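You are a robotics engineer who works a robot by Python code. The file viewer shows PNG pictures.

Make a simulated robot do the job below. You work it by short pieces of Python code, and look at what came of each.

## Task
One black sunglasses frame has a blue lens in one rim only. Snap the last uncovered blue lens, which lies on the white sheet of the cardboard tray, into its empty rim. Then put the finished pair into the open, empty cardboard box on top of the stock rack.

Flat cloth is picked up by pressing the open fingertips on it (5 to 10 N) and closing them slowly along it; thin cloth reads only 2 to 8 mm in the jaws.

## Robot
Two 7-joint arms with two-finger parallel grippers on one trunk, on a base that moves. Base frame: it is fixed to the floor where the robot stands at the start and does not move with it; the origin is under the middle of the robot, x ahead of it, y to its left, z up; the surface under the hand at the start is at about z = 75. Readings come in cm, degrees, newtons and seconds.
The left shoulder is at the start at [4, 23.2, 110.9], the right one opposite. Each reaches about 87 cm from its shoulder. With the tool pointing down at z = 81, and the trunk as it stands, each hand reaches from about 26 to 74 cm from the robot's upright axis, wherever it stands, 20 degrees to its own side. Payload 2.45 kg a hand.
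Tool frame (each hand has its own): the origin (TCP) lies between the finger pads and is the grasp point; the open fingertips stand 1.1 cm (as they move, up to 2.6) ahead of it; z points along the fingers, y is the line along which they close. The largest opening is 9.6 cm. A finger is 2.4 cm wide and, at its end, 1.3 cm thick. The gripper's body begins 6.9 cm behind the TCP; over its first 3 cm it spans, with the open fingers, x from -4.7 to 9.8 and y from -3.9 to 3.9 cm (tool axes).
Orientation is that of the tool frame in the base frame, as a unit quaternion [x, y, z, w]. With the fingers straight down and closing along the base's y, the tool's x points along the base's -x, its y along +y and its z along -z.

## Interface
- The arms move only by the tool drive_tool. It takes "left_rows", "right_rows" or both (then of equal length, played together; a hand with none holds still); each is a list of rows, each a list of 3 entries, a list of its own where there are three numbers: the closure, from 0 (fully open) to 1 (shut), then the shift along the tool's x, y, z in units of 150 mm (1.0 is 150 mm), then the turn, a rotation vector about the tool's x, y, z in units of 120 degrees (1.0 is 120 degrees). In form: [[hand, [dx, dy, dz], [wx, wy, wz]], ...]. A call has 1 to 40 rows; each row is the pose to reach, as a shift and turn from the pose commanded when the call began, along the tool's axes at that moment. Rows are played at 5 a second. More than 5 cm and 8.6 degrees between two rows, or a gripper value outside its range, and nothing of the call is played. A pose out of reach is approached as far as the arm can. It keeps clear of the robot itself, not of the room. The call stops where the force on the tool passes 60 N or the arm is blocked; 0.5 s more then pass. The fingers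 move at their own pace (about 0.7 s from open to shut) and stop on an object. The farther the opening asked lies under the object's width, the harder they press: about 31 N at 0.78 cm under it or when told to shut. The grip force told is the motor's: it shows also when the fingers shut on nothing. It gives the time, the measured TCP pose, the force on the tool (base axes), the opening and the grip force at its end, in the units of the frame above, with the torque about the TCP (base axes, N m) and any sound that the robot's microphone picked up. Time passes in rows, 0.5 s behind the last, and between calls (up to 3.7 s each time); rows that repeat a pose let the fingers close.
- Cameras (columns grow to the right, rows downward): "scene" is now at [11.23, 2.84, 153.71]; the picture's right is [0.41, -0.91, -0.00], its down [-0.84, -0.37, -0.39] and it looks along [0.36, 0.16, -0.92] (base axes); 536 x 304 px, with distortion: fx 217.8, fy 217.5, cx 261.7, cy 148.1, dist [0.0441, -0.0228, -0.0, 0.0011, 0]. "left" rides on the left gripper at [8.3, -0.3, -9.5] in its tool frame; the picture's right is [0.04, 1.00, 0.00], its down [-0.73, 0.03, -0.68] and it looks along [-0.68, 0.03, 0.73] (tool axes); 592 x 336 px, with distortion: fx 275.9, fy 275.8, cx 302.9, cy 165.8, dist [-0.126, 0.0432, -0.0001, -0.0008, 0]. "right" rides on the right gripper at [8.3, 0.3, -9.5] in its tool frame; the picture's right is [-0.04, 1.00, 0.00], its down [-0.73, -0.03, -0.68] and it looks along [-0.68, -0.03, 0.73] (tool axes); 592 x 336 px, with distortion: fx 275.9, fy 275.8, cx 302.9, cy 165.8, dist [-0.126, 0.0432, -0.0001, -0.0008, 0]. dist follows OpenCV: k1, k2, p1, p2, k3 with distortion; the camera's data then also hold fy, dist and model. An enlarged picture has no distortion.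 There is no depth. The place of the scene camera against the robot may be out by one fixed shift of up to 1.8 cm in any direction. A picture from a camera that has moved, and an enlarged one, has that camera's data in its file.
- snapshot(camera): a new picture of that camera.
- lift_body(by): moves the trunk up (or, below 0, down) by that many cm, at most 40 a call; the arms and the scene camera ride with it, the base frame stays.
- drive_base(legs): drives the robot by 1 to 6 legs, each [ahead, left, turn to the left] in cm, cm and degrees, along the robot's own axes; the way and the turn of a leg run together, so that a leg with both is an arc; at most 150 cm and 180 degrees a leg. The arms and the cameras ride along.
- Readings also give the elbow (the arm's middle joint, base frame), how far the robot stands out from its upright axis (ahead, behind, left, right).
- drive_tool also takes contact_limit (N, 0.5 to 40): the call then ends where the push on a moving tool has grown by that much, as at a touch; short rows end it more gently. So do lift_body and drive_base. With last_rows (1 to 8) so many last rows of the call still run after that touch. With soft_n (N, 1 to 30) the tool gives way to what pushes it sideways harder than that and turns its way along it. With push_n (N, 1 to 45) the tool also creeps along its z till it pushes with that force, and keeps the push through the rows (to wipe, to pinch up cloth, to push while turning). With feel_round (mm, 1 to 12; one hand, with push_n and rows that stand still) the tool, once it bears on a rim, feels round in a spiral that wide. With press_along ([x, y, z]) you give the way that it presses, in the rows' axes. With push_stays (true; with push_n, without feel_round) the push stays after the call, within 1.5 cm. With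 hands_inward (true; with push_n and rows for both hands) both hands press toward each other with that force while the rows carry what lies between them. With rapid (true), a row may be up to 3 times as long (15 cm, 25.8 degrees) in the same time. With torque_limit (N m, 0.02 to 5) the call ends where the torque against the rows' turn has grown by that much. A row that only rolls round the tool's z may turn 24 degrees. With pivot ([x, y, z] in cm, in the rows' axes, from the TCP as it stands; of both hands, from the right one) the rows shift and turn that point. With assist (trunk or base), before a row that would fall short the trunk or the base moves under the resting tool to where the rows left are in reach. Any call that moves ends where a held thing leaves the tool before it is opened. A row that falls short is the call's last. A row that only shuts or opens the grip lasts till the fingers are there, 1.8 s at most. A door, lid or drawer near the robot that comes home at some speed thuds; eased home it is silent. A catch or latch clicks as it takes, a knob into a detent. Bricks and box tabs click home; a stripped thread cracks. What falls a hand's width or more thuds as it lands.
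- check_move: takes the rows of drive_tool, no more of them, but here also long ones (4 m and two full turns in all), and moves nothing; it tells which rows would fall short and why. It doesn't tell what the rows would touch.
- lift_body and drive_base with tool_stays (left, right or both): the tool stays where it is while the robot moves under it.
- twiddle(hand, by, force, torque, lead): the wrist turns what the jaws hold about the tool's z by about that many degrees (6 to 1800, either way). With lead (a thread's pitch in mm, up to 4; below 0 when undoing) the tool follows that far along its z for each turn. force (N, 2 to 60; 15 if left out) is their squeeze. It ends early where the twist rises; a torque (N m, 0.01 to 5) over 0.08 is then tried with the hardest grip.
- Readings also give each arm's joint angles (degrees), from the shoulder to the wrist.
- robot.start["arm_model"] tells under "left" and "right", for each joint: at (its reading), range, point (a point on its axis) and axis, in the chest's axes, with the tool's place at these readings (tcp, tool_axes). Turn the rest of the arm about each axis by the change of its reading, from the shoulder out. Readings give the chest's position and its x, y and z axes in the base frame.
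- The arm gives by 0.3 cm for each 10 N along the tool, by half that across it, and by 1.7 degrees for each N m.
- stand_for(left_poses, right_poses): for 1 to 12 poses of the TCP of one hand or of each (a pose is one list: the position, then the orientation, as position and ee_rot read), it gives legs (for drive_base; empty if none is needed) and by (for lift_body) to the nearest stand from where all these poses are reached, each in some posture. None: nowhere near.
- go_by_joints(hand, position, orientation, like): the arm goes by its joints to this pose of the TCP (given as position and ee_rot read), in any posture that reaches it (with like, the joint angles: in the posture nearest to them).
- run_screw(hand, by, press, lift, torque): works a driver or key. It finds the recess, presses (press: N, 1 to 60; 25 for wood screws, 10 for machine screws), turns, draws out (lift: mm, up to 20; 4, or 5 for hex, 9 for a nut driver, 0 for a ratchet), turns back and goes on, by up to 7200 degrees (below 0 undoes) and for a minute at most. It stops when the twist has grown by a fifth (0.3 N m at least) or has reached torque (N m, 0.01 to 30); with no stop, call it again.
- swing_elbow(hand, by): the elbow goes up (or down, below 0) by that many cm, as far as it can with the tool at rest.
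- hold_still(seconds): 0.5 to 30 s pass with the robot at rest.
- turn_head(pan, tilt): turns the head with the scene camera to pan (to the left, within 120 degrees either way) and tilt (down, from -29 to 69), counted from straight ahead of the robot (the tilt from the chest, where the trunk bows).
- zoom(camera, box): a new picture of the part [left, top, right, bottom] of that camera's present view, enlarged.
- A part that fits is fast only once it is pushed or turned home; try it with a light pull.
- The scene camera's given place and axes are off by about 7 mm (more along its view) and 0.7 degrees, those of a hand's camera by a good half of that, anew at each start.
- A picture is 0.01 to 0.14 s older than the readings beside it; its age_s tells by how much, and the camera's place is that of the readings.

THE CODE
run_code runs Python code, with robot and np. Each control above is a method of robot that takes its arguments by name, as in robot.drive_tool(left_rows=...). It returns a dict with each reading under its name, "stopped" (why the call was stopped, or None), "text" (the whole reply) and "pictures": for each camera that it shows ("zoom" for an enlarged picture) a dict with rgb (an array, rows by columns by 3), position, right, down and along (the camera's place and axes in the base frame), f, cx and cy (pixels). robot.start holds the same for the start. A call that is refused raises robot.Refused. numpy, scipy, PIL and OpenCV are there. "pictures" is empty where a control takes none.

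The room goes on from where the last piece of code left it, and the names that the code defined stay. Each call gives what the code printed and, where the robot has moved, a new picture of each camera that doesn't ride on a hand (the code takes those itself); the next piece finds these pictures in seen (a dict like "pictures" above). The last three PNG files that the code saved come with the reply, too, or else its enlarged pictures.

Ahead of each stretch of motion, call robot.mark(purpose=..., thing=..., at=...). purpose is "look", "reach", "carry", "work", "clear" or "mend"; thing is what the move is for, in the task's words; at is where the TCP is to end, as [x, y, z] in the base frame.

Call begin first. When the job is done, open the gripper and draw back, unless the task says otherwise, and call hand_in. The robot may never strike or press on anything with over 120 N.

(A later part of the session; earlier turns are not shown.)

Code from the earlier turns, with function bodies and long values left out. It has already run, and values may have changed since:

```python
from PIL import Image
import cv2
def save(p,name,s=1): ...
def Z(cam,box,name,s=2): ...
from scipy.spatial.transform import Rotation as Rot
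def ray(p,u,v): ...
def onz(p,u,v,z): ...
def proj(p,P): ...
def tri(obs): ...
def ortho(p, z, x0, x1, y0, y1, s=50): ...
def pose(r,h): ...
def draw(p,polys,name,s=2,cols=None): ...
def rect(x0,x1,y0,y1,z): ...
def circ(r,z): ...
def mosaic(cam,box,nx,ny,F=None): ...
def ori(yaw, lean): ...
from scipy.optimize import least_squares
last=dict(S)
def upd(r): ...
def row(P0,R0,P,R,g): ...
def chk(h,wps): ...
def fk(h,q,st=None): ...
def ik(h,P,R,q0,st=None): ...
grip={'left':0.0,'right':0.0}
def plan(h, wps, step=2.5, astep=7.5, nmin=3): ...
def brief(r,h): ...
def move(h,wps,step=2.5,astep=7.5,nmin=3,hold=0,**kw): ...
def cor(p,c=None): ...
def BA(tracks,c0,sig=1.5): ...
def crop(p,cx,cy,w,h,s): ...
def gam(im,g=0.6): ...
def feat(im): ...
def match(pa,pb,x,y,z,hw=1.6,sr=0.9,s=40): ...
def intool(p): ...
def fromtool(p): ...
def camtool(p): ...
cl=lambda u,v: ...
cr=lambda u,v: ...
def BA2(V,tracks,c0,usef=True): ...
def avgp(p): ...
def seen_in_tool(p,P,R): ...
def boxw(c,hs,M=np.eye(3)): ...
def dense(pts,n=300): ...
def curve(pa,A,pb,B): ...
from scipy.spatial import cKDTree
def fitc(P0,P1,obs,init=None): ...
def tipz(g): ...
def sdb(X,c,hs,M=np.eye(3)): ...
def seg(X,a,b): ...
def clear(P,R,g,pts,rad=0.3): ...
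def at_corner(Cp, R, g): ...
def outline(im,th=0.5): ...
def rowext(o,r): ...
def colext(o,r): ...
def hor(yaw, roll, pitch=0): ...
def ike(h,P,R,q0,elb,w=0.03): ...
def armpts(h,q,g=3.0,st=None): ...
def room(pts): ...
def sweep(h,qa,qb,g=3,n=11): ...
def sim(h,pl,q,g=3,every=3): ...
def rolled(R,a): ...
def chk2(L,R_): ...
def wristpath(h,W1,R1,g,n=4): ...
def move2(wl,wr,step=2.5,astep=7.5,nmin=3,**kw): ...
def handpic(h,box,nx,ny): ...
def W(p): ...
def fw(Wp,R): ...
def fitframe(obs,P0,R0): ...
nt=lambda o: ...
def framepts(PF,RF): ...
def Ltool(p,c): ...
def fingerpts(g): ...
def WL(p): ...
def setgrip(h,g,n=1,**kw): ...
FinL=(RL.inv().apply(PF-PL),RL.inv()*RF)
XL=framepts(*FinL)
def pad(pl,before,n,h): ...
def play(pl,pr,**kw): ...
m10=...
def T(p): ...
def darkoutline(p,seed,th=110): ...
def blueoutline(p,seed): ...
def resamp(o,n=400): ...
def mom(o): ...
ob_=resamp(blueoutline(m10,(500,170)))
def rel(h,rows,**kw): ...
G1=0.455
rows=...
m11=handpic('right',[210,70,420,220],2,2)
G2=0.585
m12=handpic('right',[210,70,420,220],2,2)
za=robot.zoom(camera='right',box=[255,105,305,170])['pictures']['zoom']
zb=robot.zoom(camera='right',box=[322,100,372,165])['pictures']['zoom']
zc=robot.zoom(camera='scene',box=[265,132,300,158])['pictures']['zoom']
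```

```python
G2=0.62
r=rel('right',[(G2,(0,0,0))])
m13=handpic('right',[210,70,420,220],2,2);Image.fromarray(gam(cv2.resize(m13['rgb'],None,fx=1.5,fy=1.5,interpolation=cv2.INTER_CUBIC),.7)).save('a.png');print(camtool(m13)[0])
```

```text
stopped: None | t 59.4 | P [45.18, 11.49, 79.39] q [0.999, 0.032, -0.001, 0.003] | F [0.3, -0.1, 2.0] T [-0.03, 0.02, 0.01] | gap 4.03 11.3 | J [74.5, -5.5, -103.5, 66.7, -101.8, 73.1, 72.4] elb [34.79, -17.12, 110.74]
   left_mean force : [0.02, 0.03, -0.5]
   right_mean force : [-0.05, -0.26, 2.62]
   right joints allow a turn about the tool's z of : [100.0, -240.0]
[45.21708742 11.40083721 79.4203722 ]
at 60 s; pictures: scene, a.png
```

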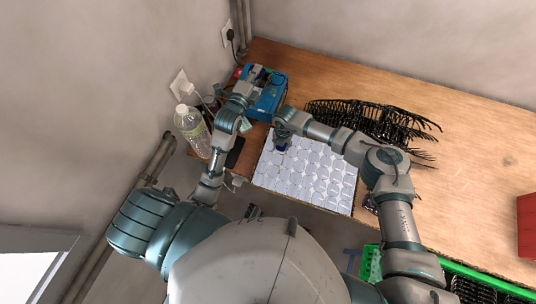

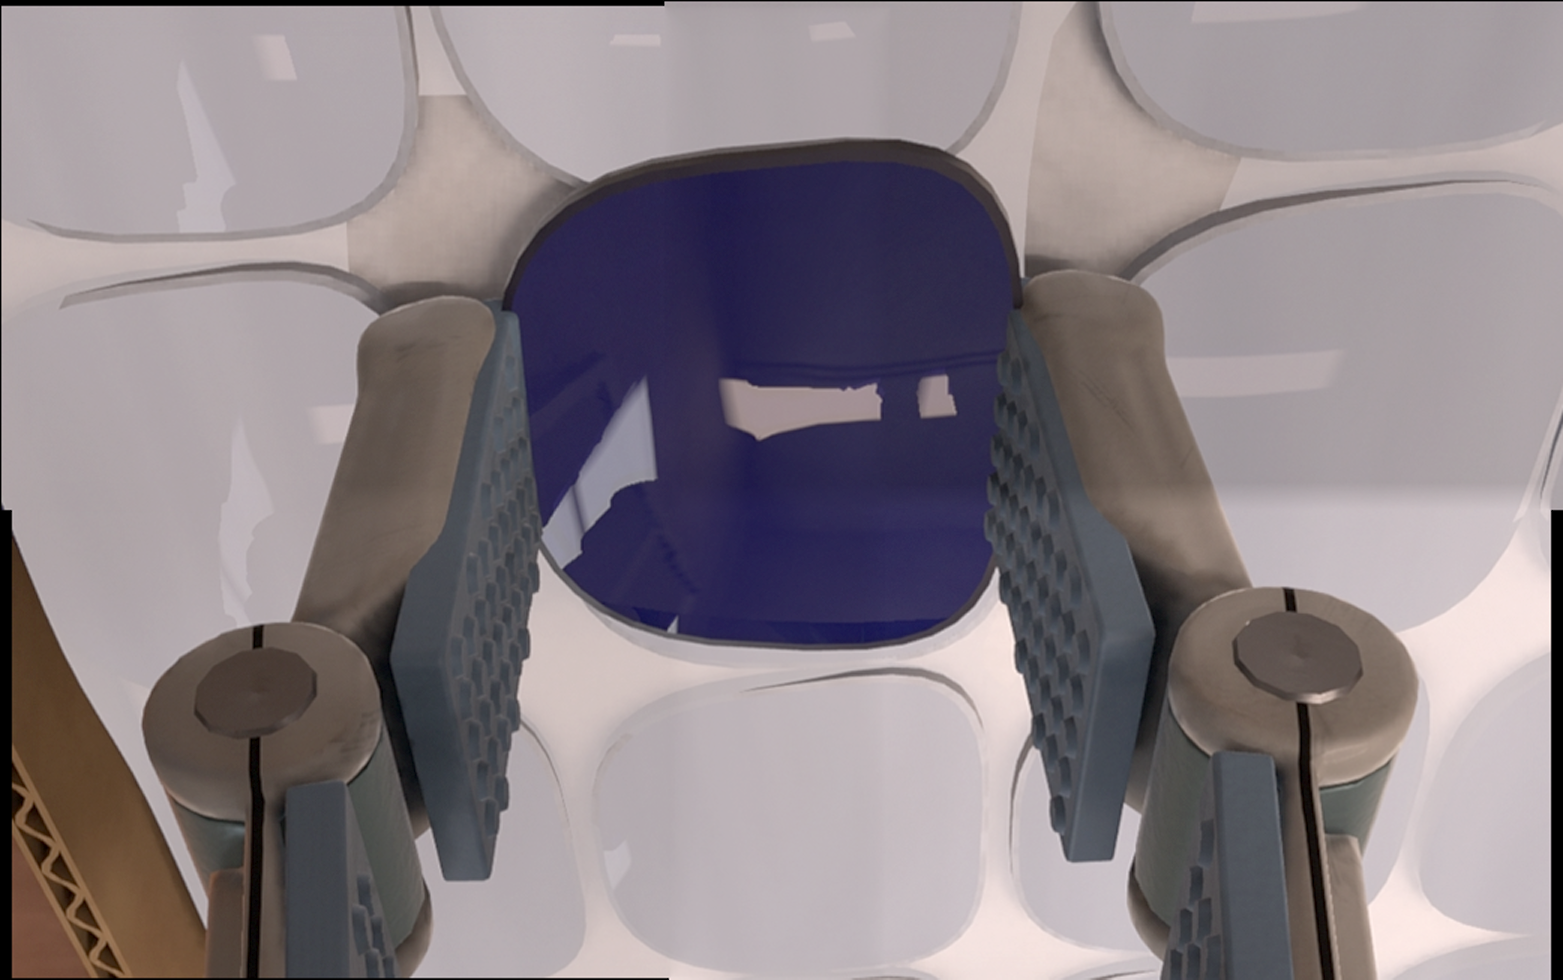

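```python
robot.mark(purpose='carry',thing='blue lens',at=[45.2,11.4,82.4])
r=rel('right',[(G2,(0,0,-z)) for z in(.15,.45,.9,1.5,2.1,2.7,3.0)])
m14=handpic('right',[210,70,420,220],2,2);Image.fromarray(gam(cv2.resize(m14['rgb'],None,fx=1.5,fy=1.5,interpolation=cv2.INTER_CUBIC),.7)).save('a.png')
zd=Z('scene',[240,115,330,180],'c.png',2.5)
```

```text
stopped: stopped in row 7 (right hand): the held thing left the tool; the commanded pose is now the measured one | t 62.0 | P [45.19, 11.47, 82.37] q [0.999, 0.032, -0.001, 0.003] | F [-0.6, 0.4, 0.4] T [-0.02, -0.01, -0.01] | gap 3.62 0.2 | J [77.2, -4.2, -102.0, 70.6, -100.5, 75.5, 74.1] elb [35.31, -17.87, 111.84]
   right joints allow a turn about the tool's z of : [100.0, -240.0]
   stopped in row 7 (right hand) : the held thing left the tool; the commanded pose is now the measured one
(306, 536, 3) {'f': 1026.3, 'cx': 159.0, 'cy': 155.8}
at 62 s; pictures: scene, a.png, c.png
```

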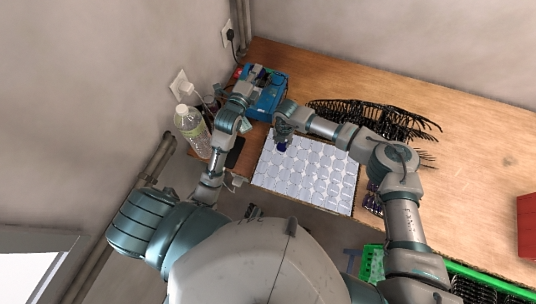

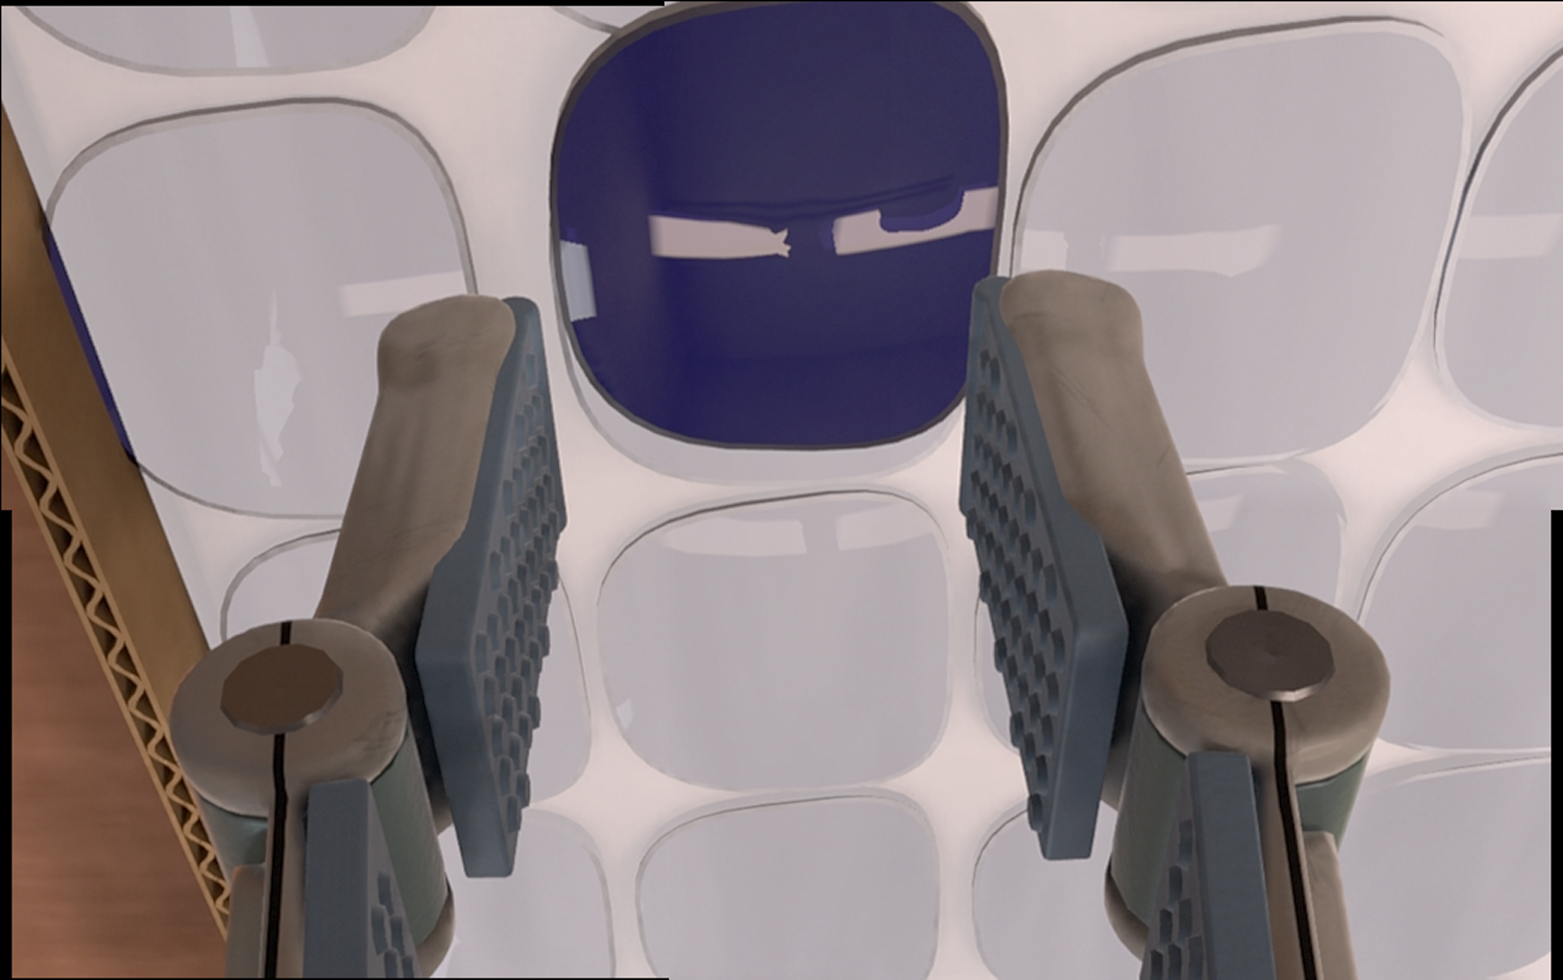

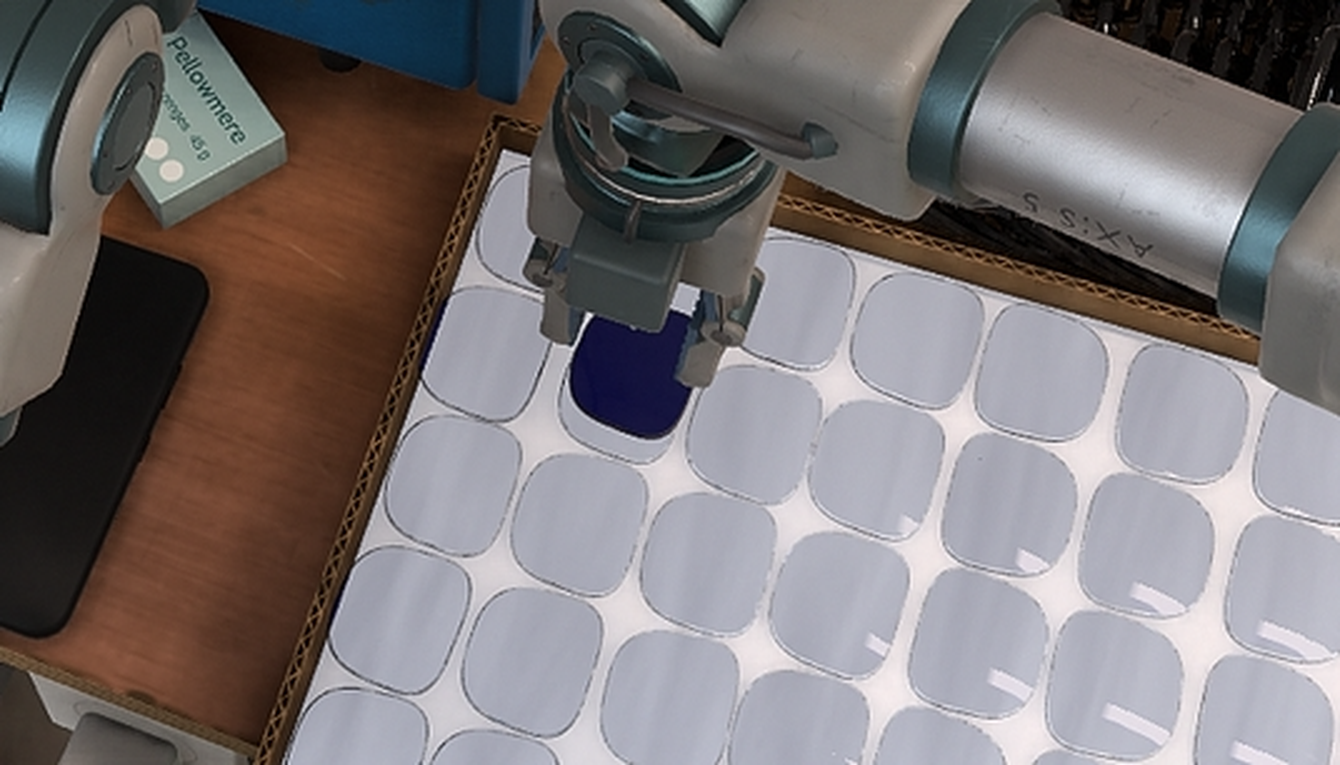

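```python
m14b=handpic('right',[220,40,400,170],1,1)
seed=proj(W(m14b),[46,11.3,77.3])[0]
X=np.array([onz(T(m14b),*uv,5.08) for uv in resamp(blueoutline(m14b,seed))]);c,a,Q=mom(X);print(c,a,np.ptp(Q,axis=0))
dx,dy=c[0],c[1]-.07
robot.mark(purpose='mend',thing='blue lens',at=[45.2,11.3,79.05])
G1=0.375
rows=[(G1,(dx*s,dy*s,z),(0,0,(a-1.5)*s)) for s,z in((.2,.3),(.5,.9),(.8,1.5),(1,2.1),(1,2.6),(1,2.9),(1,3.1),(1,3.22),(1,3.33))]
r=rel('right',rows)
r=rel('right',[(g,(0,0,0)) for g in(.411,.447,.483,.519,.555,.591)])
m15=handpic('right',[210,70,420,220],2,2);Image.fromarray(gam(cv2.resize(m15['rgb'],None,fx=1.5,fy=1.5,interpolation=cv2.INTER_CUBIC),.7)).save('a.png')
def contacts(n='b.png'):
    za=robot.zoom(camera='right',box=[255,105,305,170])['pictures']['zoom'];zb=robot.zoom(camera='right',box=[322,100,372,165])['pictures']['zoom']
    Image.fromarray(gam(cv2.resize(np.hstack([q['rgb'][:,150:440] for q in(za,zb)]),None,fx=3,fy=3,interpolation=cv2.INTER_CUBIC),.55)).save(n)
contacts()
zc=robot.zoom(camera='scene',box=[260,128,305,162])['pictures']['zoom'];Image.fromarray(gam(cv2.resize(zc['rgb'],None,fx=2.5,fy=2.5,interpolation=cv2.INTER_CUBIC),.7)).save('c.png')
```

```text
[0.03562893 0.29016783] 3.6761014727719887 [4.94317715 4.28474873]
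stopped: None | t 63.8 | P [45.12, 11.2, 79.26] q [1.0, 0.013, -0.001, 0.005] | F [-0.7, -1.5, 5.3] T [-0.19, 0.09, -0.07] | gap 6.05 0.9 | J [74.3, -5.1, -103.5, 66.9, -102.0, 73.2, 74.5] elb [35.15, -17.07, 110.03]
   right joints allow a turn about the tool's z of : [100.0, -240.0]
stopped: None | t 65.9 | P [45.32, 11.18, 79.32] q [1.0, 0.012, 0.002, 0.001] | F [0.6, 0.4, 6.3] T [-0.02, -0.01, 0.04] | gap 3.94 4.2 | J [74.3, -4.8, -103.4, 67.5, -102.3, 72.8, 74.9] elb [34.85, -17.31, 110.37]
   left_mean force : [-0.14, -0.04, -0.27]
   right_mean force : [-0.03, -0.68, 6.52]
   right joints allow a turn about the tool's z of : [100.0, -240.0]
at 68 s; pictures: scene, a.png, b.png, c.png
```

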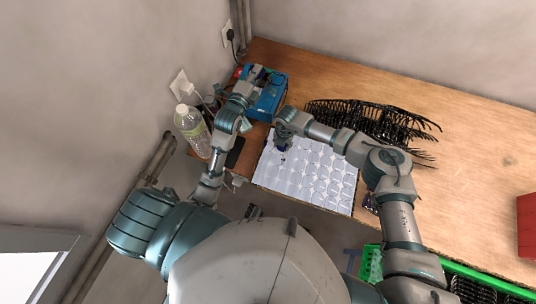

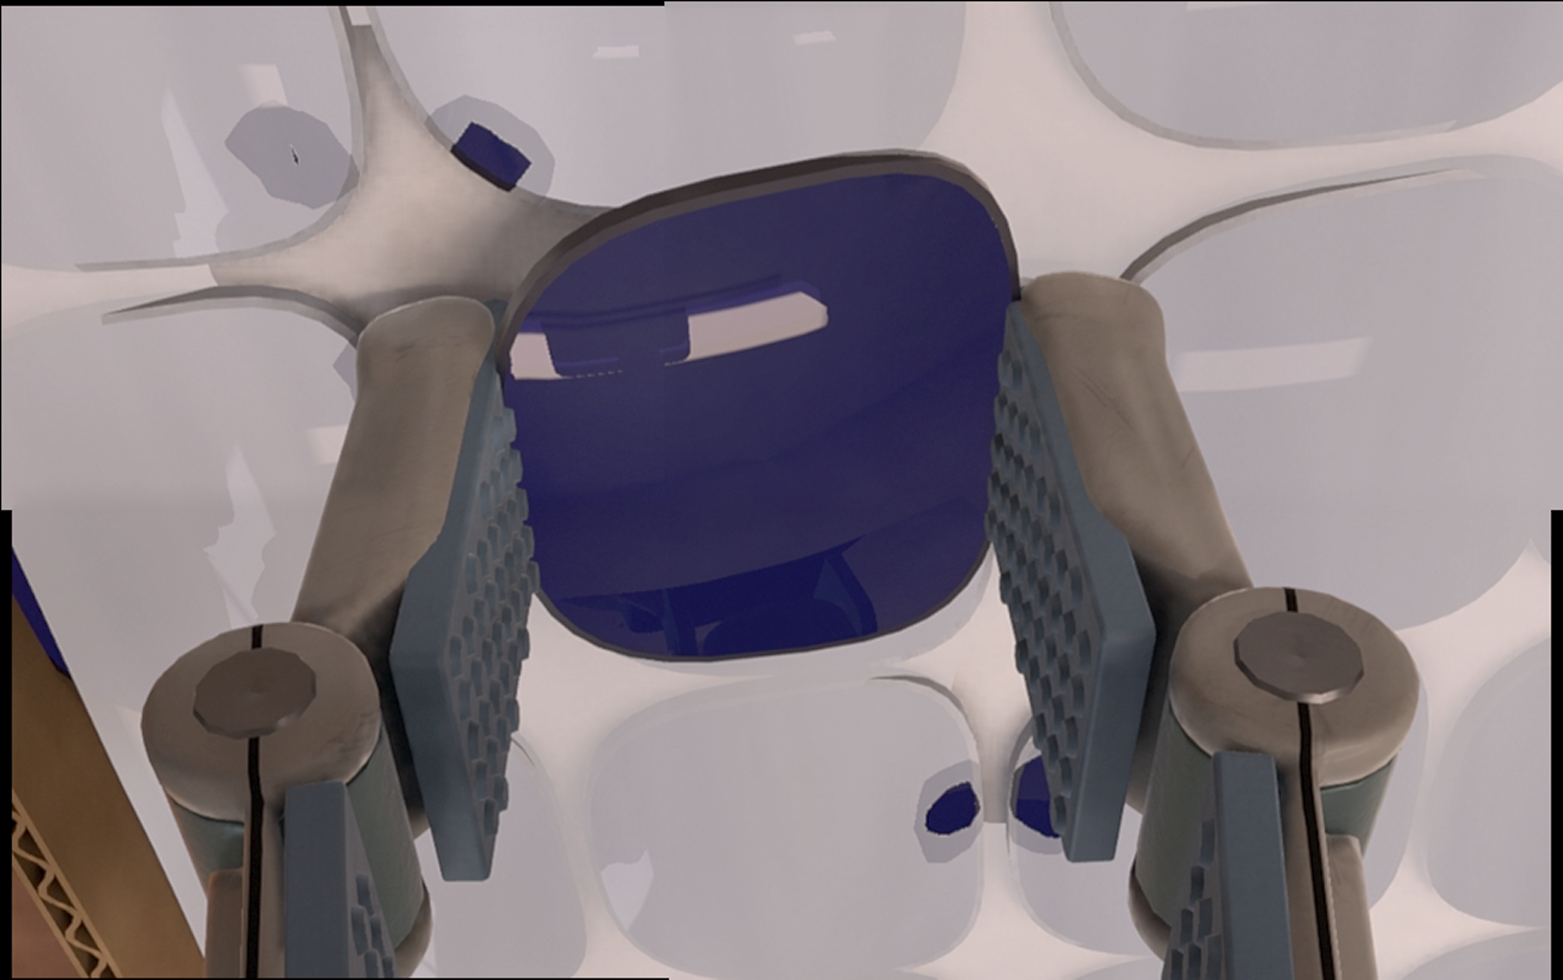

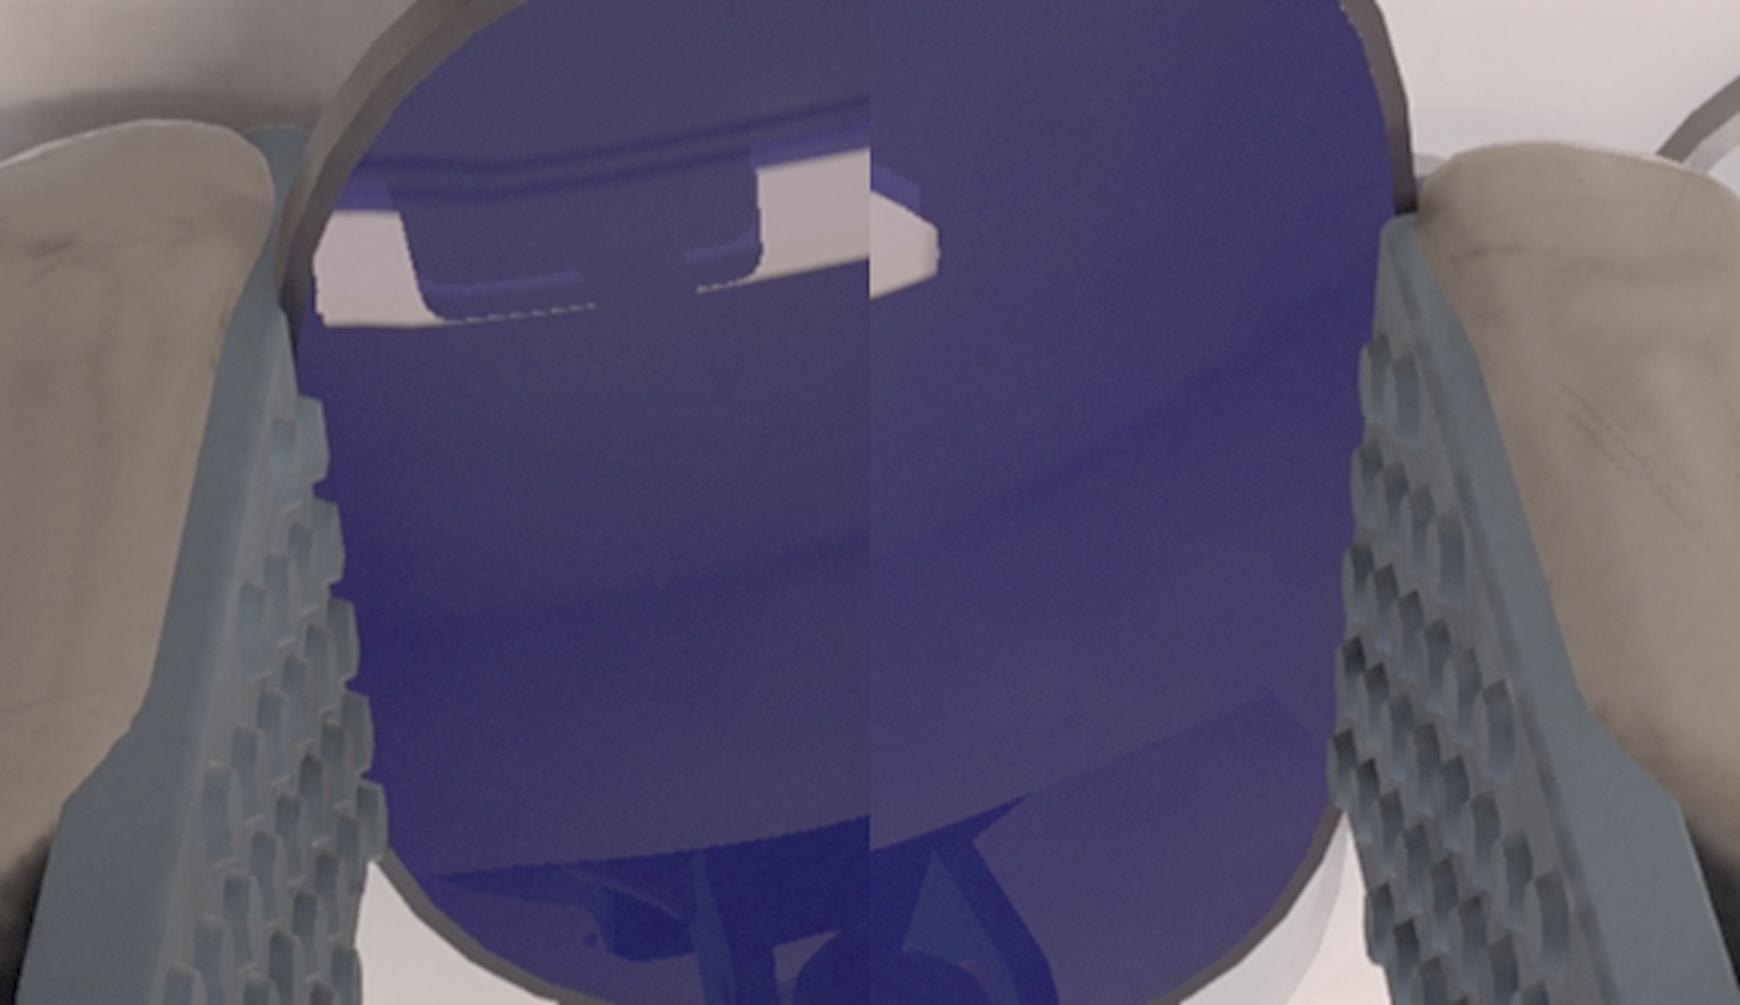

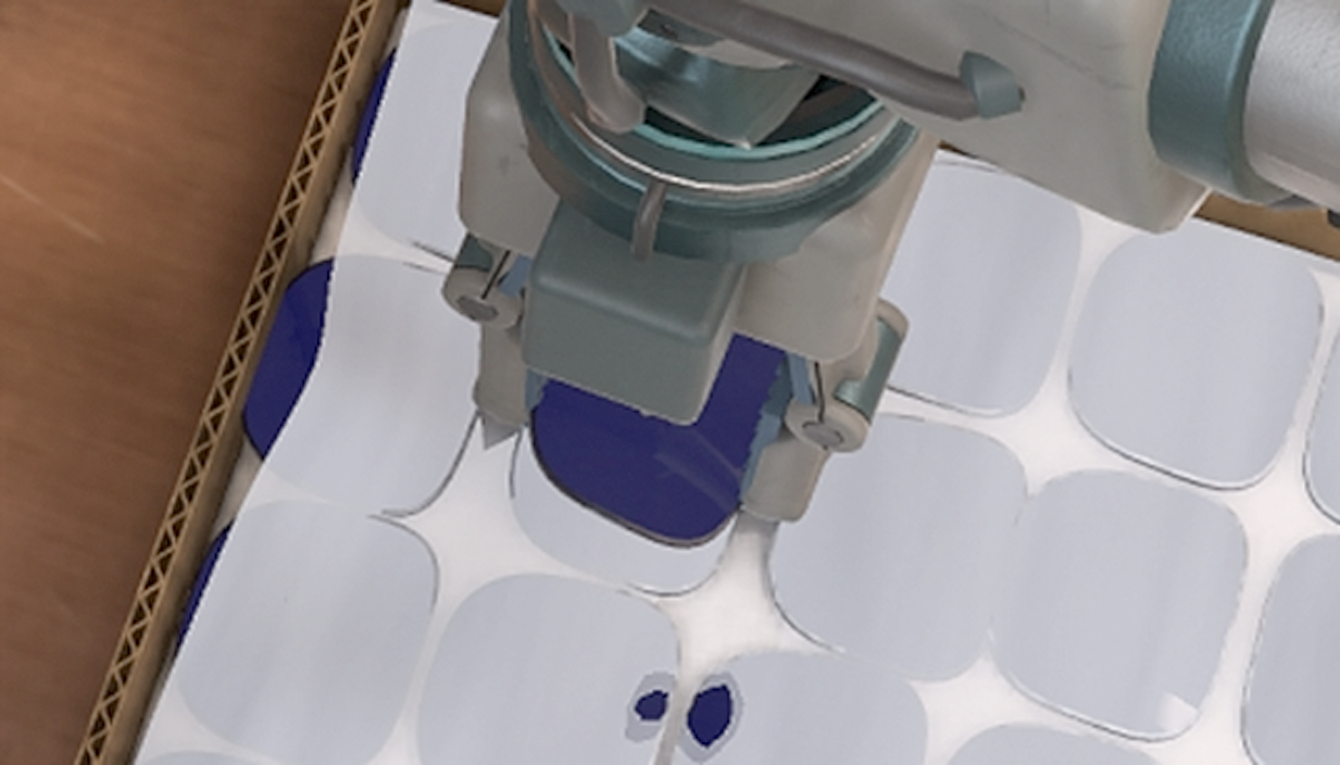

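```python
G2=0.627
r=rel('right',[(G2,(0,0,0))])
if r['right_grasp_force']>7:
    robot.mark(purpose='carry',thing='blue lens',at=[45.2,11.2,82])
    r=rel('right',[(G2,(0,0,-z)) for z in(.1,.2,.35,.55,.9,1.4,2.0,2.6,2.9)])
m16=handpic('right',[210,70,420,220],2,2);Image.fromarray(gam(cv2.resize(m16['rgb'],None,fx=1.5,fy=1.5,interpolation=cv2.INTER_CUBIC),.7)).save('a.png')
contacts();zd=Z('scene',[240,115,330,180],'c.png',2.5)
```

```text
stopped: None | t 68.2 | P [45.34, 11.17, 79.33] q [1.0, 0.013, 0.001, 0.001] | F [0.0, 0.6, 6.8] T [0.05, 0.01, 0.01] | gap 3.94 12.7 | J [74.3, -4.8, -103.4, 67.5, -102.3, 72.8, 74.8] elb [34.85, -17.31, 110.37]
   left_mean force : [0.11, 0.14, -0.45]
   right_mean force : [-0.4, -0.25, 6.73]
   right joints allow a turn about the tool's z of : [100.0, -240.0]
stopped: None | t 70.5 | P [45.26, 11.19, 81.83] q [1.0, 0.012, 0.001, 0.001] | F [-1.1, -0.8, -0.4] T [0.01, -0.02, 0.0] | gap 3.94 12.7 | J [76.7, -3.7, -102.0, 70.9, -101.1, 75.0, 76.3] elb [35.48, -18.53, 111.55]
   right joints allow a turn about the tool's z of : [100.0, -240.0]
(306, 536, 3) {'f': 1026.3, 'cx': 159.0, 'cy': 155.8}
at 70 s; pictures: scene, a.png, b.png, c.png
```

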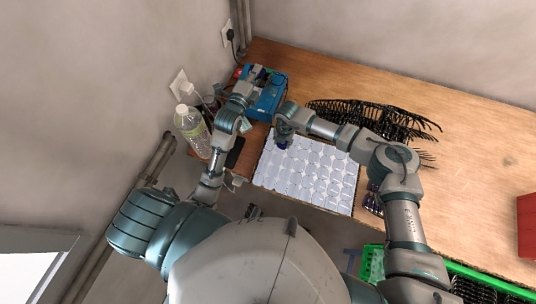

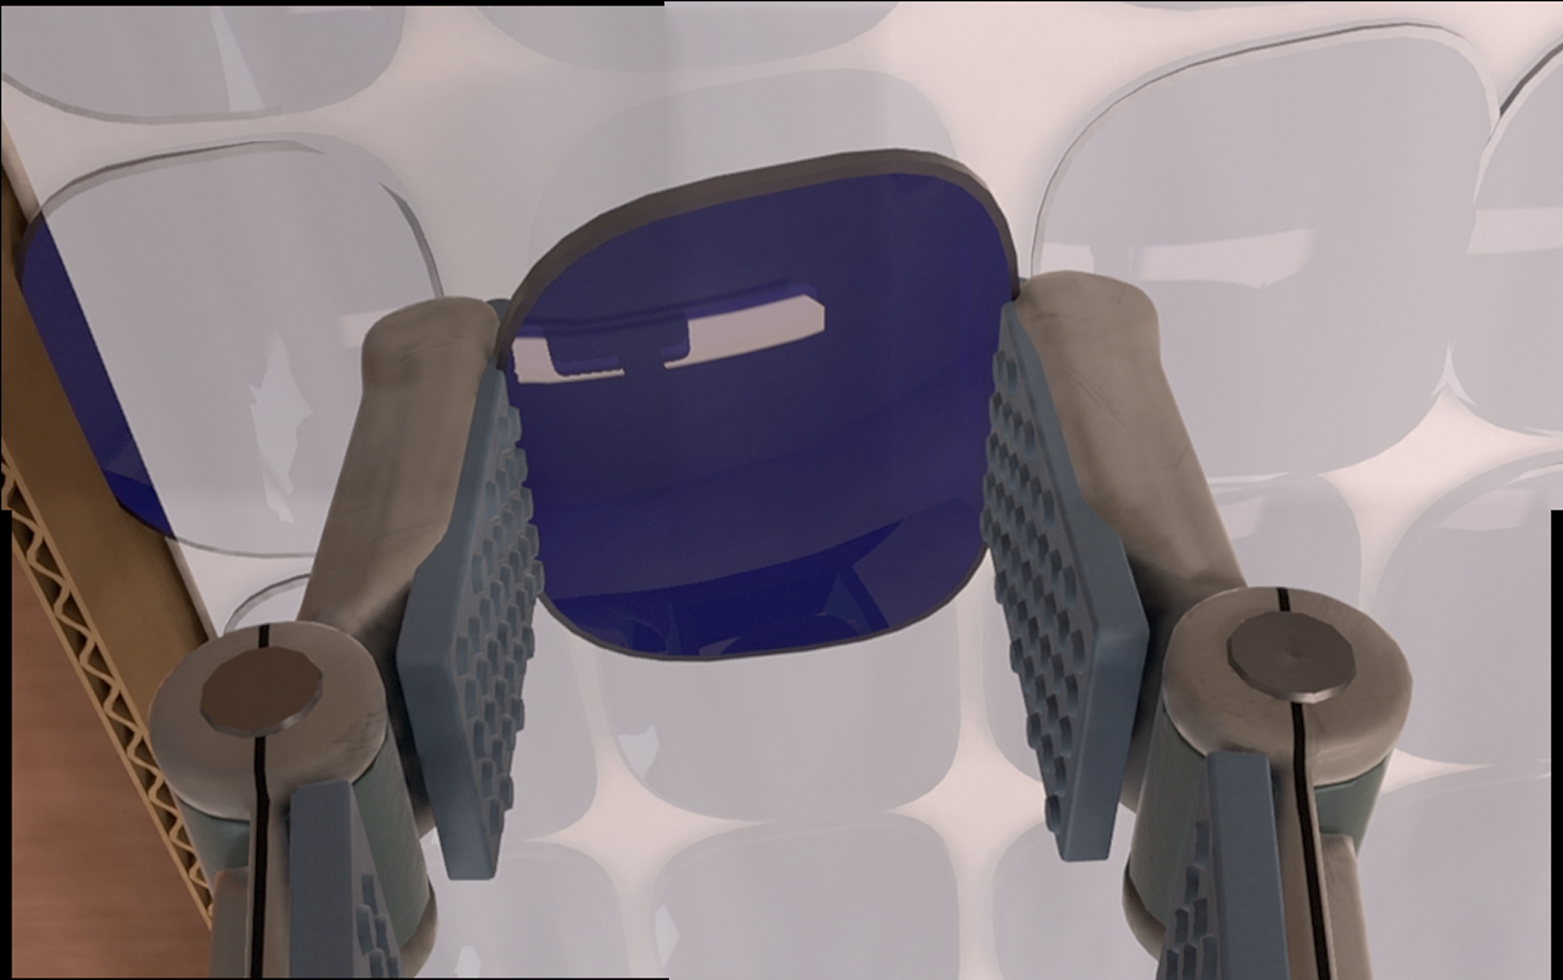

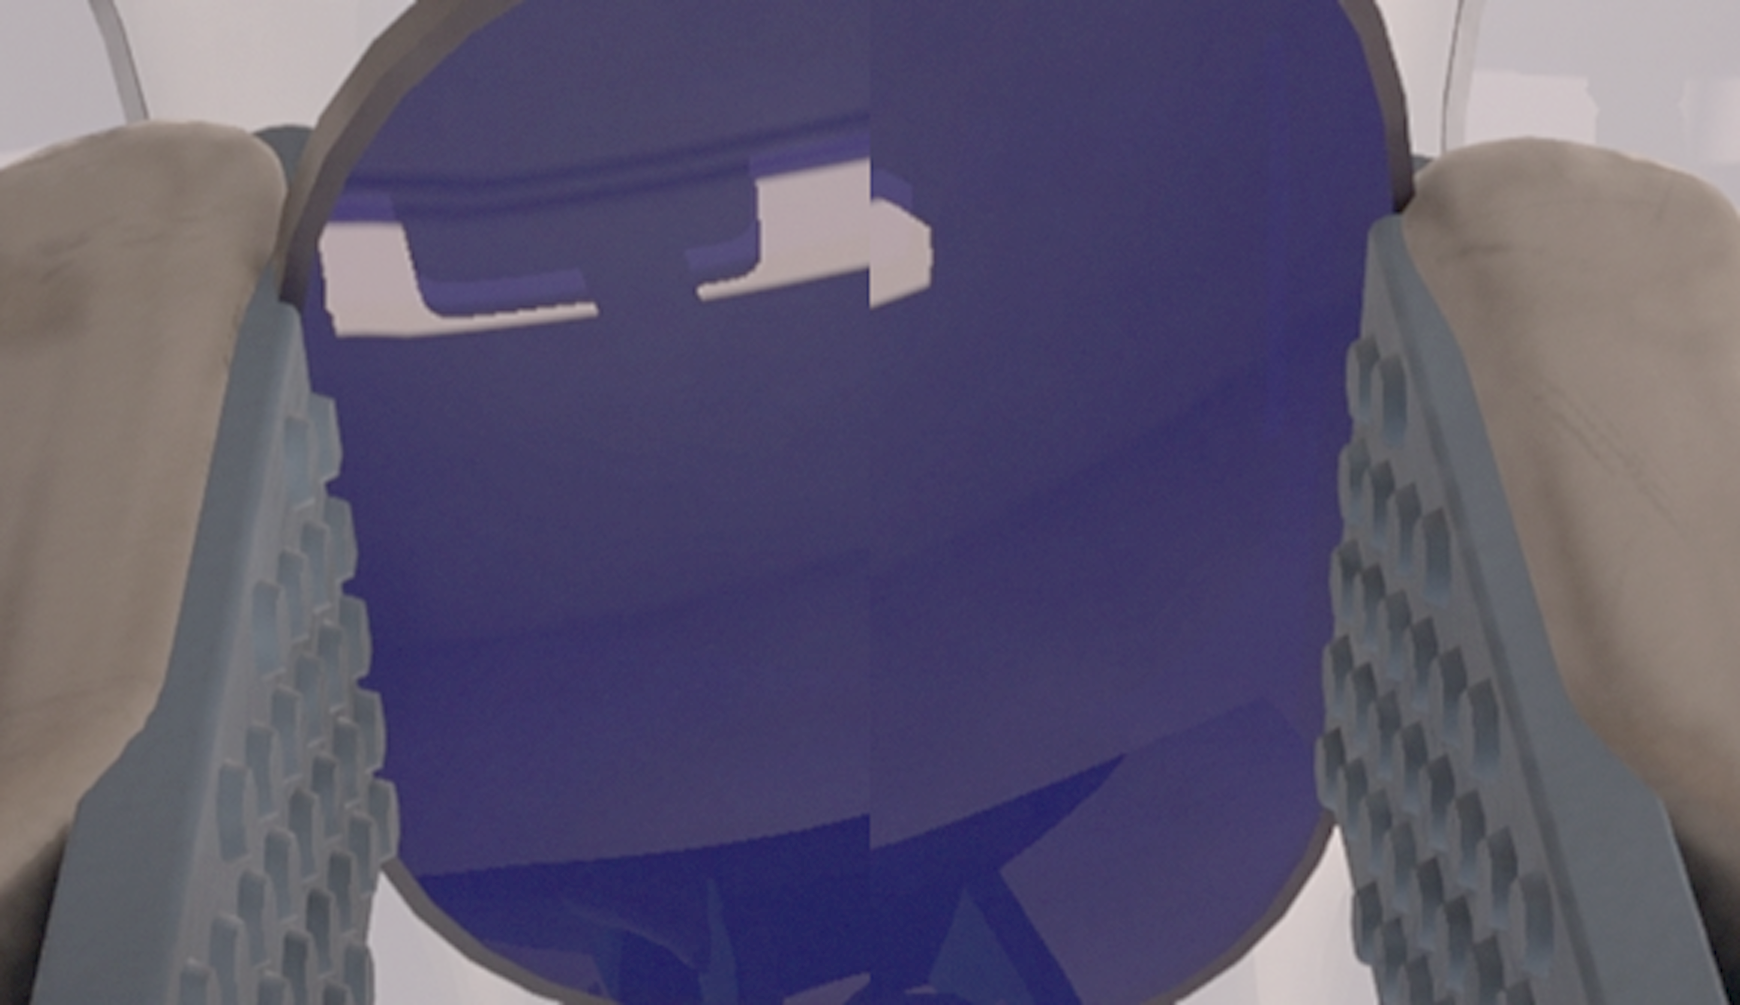

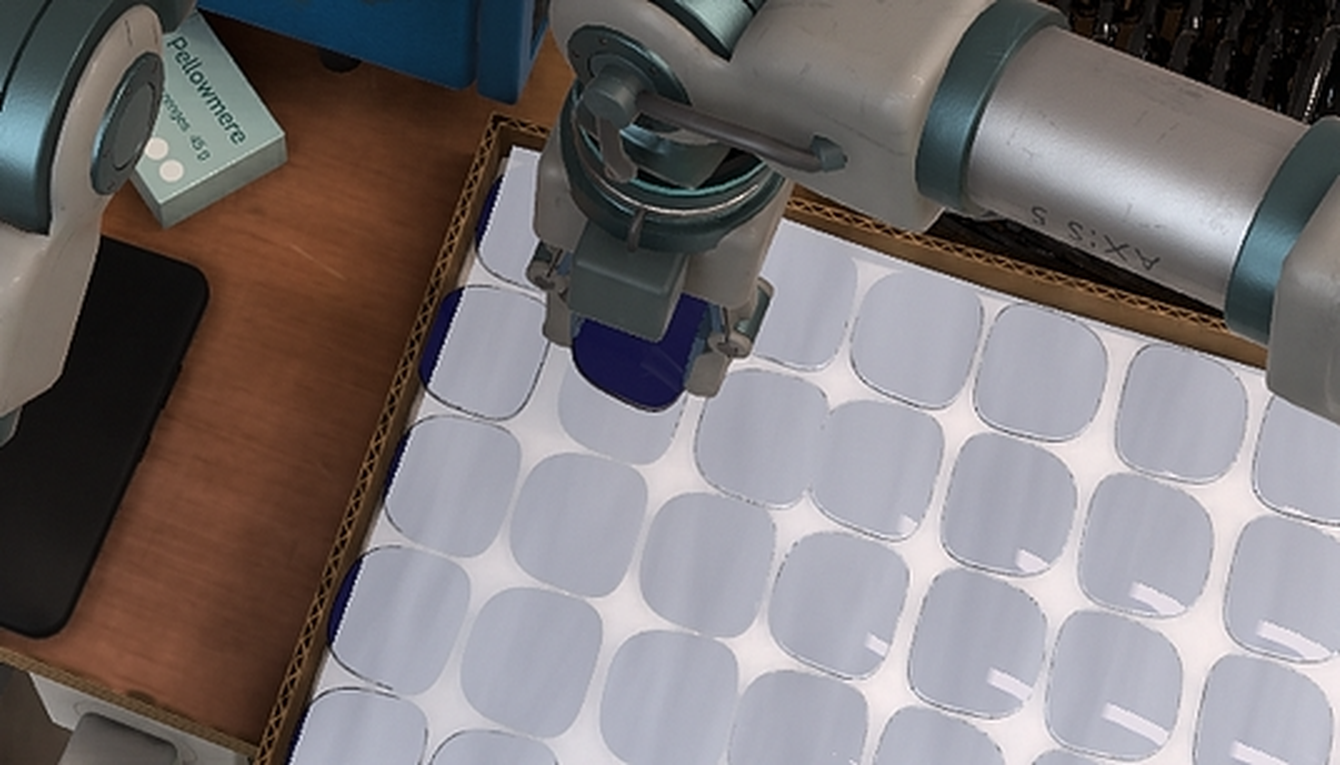

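```python
X=np.array([onz(T(m10),*uv,5.3) for uv in ob_])[:,:2]
def r2(a): a=np.radians(a);return np.array([[np.cos(a),-np.sin(a)],[np.sin(a),np.cos(a)]])
def symerr(x):
    Q=(X-[x[0],0])@r2(x[1]);return cKDTree(resamp(Q,4000)).query(Q*[-1,1])[0]
from scipy.optimize import minimize
s=minimize(lambda x:np.mean(symerr(x)**2),[.08,-.3],method='Nelder-Mead');print(s.x,np.sqrt(s.fun))
QL=(X-[s.x[0],0])@r2(s.x[1]);QL[:,1]-=(QL[:,1].max()+QL[:,1].min())/2;QL3=np.c_[resamp(QL,1500),np.zeros(1500)]
def sdist(poly,pts):
    c=poly.astype(np.float32).reshape(-1,1,2);return np.array([cv2.pointPolygonTest(c,(float(u),float(v)),True) for u,v in pts])
def bluecont(p,seed):
    g=cv2.GaussianBlur(p['rgb'].astype(np.float32),(0,0),1.);m=((g[...,2]>g[...,0]*1.4+3)&(g[...,0]<60)&(g[...,1]<g[...,2]*.62)).astype(np.uint8)
    n,lab=cv2.connectedComponents(m);m=(lab==lab[int(seed[1]),int(seed[0])]).astype(np.uint8)
    return max(cv2.findContours(m,cv2.RETR_EXTERNAL,cv2.CHAIN_APPROX_NONE)[0],key=len)[:,0].astype(float)
def fitlens(obs,P0,R0,pri=None):
    def f(x):
        x=x-10;R=Rot.from_rotvec(np.radians(x[3:]*10))*R0;r=[sdist(proj(p,P0+x[:3]+R.apply(QL3[::6])),pts) for p,pts in obs]
        return np.concatenate(r+([x*pri] if pri is not None else []))
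    s=least_squares(f,np.full(6,10.),diff_step=3e-4,loss='soft_l1');x=s.x-10;R=Rot.from_rotvec(np.radians(x[3:]*10))*R0
    print('lens',(P0+x[:3]).round(2),R.as_euler('ZYX',degrees=True).round(1),'rms',np.sqrt(np.mean(s.fun**2)).round(2));return P0+x[:3],R
c=bluecont(m16,(520,280));c=c[(c[:,1]<200)&(c[:,0]<665)|(c[:,1]>385)&(c[:,0]>372)][::3]
PLn,RLn=fitlens([(T(m16),c)],np.array([0,0,1.7]),Rot.from_euler('x',6,degrees=True))
draw(T(m16),[PLn+RLn.apply(QL3)],'a.png',1.5)
print('edges z',[(PLn+RLn.apply(p)).round(2) for p in([0,2.15,0],[0,-2.15,0],[2.5,0,0],[-2.5,0,0])],'tip',tipz(3.94)-.23)
PL,RL=pose(last,'left');PLa=np.array([51,13,95.]);RLa=hor(-10,180,0);rimc=PLa+RLa.apply(FinL[0]+FinL[1].apply([0,3.55,-.4]));print(rimc)
pr=plan('right',[([44.5,6,91],ori(15,0),G2),([46.5,3,100],ori(50,0),G2),(rimc+[0,0,6.3],ori(80,0),G2)],step=2,astep=6)
pl=plan('left',[([52.5,21,100],hor(-4,180,0),1),([51.5,17,96],hor(-7,180,0),1),(PLa,RLa,1)],step=1.8)
n=max(len(pr),len(pl)+7);pl=pad(pl,7,n,'left');pr=pad(pr,0,n,'right')
cs=[clear(b[0],b[1],4,a[0]+a[1].apply(XL)) for a,b in zip(pl,pr)];print(n,cs)
print([round(cKDTree(a[0]+a[1].apply(XL)).query(b[0]+b[1].apply(PLn+RLn.apply(QL3[::30])))[0].min(),1) for a,b in zip(pl,pr)])
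print(room([(x,.3,'fr') for x in np.vstack([a[0]+a[1].apply(XL) for a in pl])]));print(chk2(pl,pr))
q=sim('left',pl,np.array(last['left_joint angles']),.6,4)
```

```text
[ 0.08284781 -0.69257796] 0.0206965510079656
lens [-0.05 -0.01  1.83] [-0.5  2.1  9.9] rms 0.53
edges z [array([-0.01,  2.11,  2.19]), array([-0.08, -2.13,  1.46]), array([ 2.45, -0.03,  1.74]), array([-2.54,  0.01,  1.92])] tip 2.283010605760322
[49.7763275   5.93478563 95.08960388]
19 [(3.55, 'cam'), (3.95, 'cam'), (4.43, 'cam'), (4.87, 'cam'), (5.29, 'cam'), (5.68, 'cam'), (5.77, 'cam'), (5.62, 'cam'), (5.21, 'cam'), (5.35, 'cam'), (6.49, 'cam'), (7.55, 'fing'), (6.2, 'fing'), (4.69, 'fing'), (3.53, 'fing'), (2.99, 'fing'), (3.4, 'fing'), (3.63, 'fing'), (3.68, 'fing')]
[np.float64(11.6), np.float64(11.1), np.float64(10.8), np.float64(10.8), np.float64(11.0), np.float64(11.4), np.float64(11.9), np.float64(11.8), np.float64(11.1), np.float64(10.0), np.float64(8.8), np.float64(7.3), np.float64(5.5), np.float64(4.1), np.float64(3.4), np.float64(3.6), np.float64(4.0), np.float64(4.2), np.float64(4.3)]
{'wall': (15.3, 'fr'), 'bottle': (19.1, 'fr'), 'table': (1.4, 'fr'), 'warmer': (2.1, 'fr'), 'pile': (4.4, 'fr')}
every row is in reach
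0 [ 55.  27. 104.] q [  6.   5.   3. 125.   5. -39. -89.] 0.0 el [ 8. 26. 87.] wr [ 34.  26. 105.] {'bottle': (4.3, 'fore')}
4 [ 55.  27. 104.] q [  6.   5.   3. 125.   5. -39. -89.] 0.0 el [ 8. 26. 87.] wr [ 34.  26. 105.] {'bottle': (4.3, 'fore')}
8 [ 54.  25. 103.] q [  3.   4.   2. 125.   4. -37. -90.] 0.0 el [ 6. 26. 87.] wr [ 34.  25. 103.] {}
12 [52. 20. 99.] q [ -3.   1.  -4. 124.   2. -29. -91.] 0.0 el [ 3. 24. 86.] wr [32. 22. 99.] {}
16 [51. 15. 95.] q [ -6.  -1.  -9. 119.   0. -22. -93.] 0.0 el [ 0. 22. 87.] wr [31. 18. 95.] {}
18 [51. 13. 95.] q [ -7.  -2. -11. 119.  -0. -21. -93.] 0.0 el [ 0. 21. 87.] wr [31. 17. 95.] {}
at 70 s; pictures: scene, a.png
```

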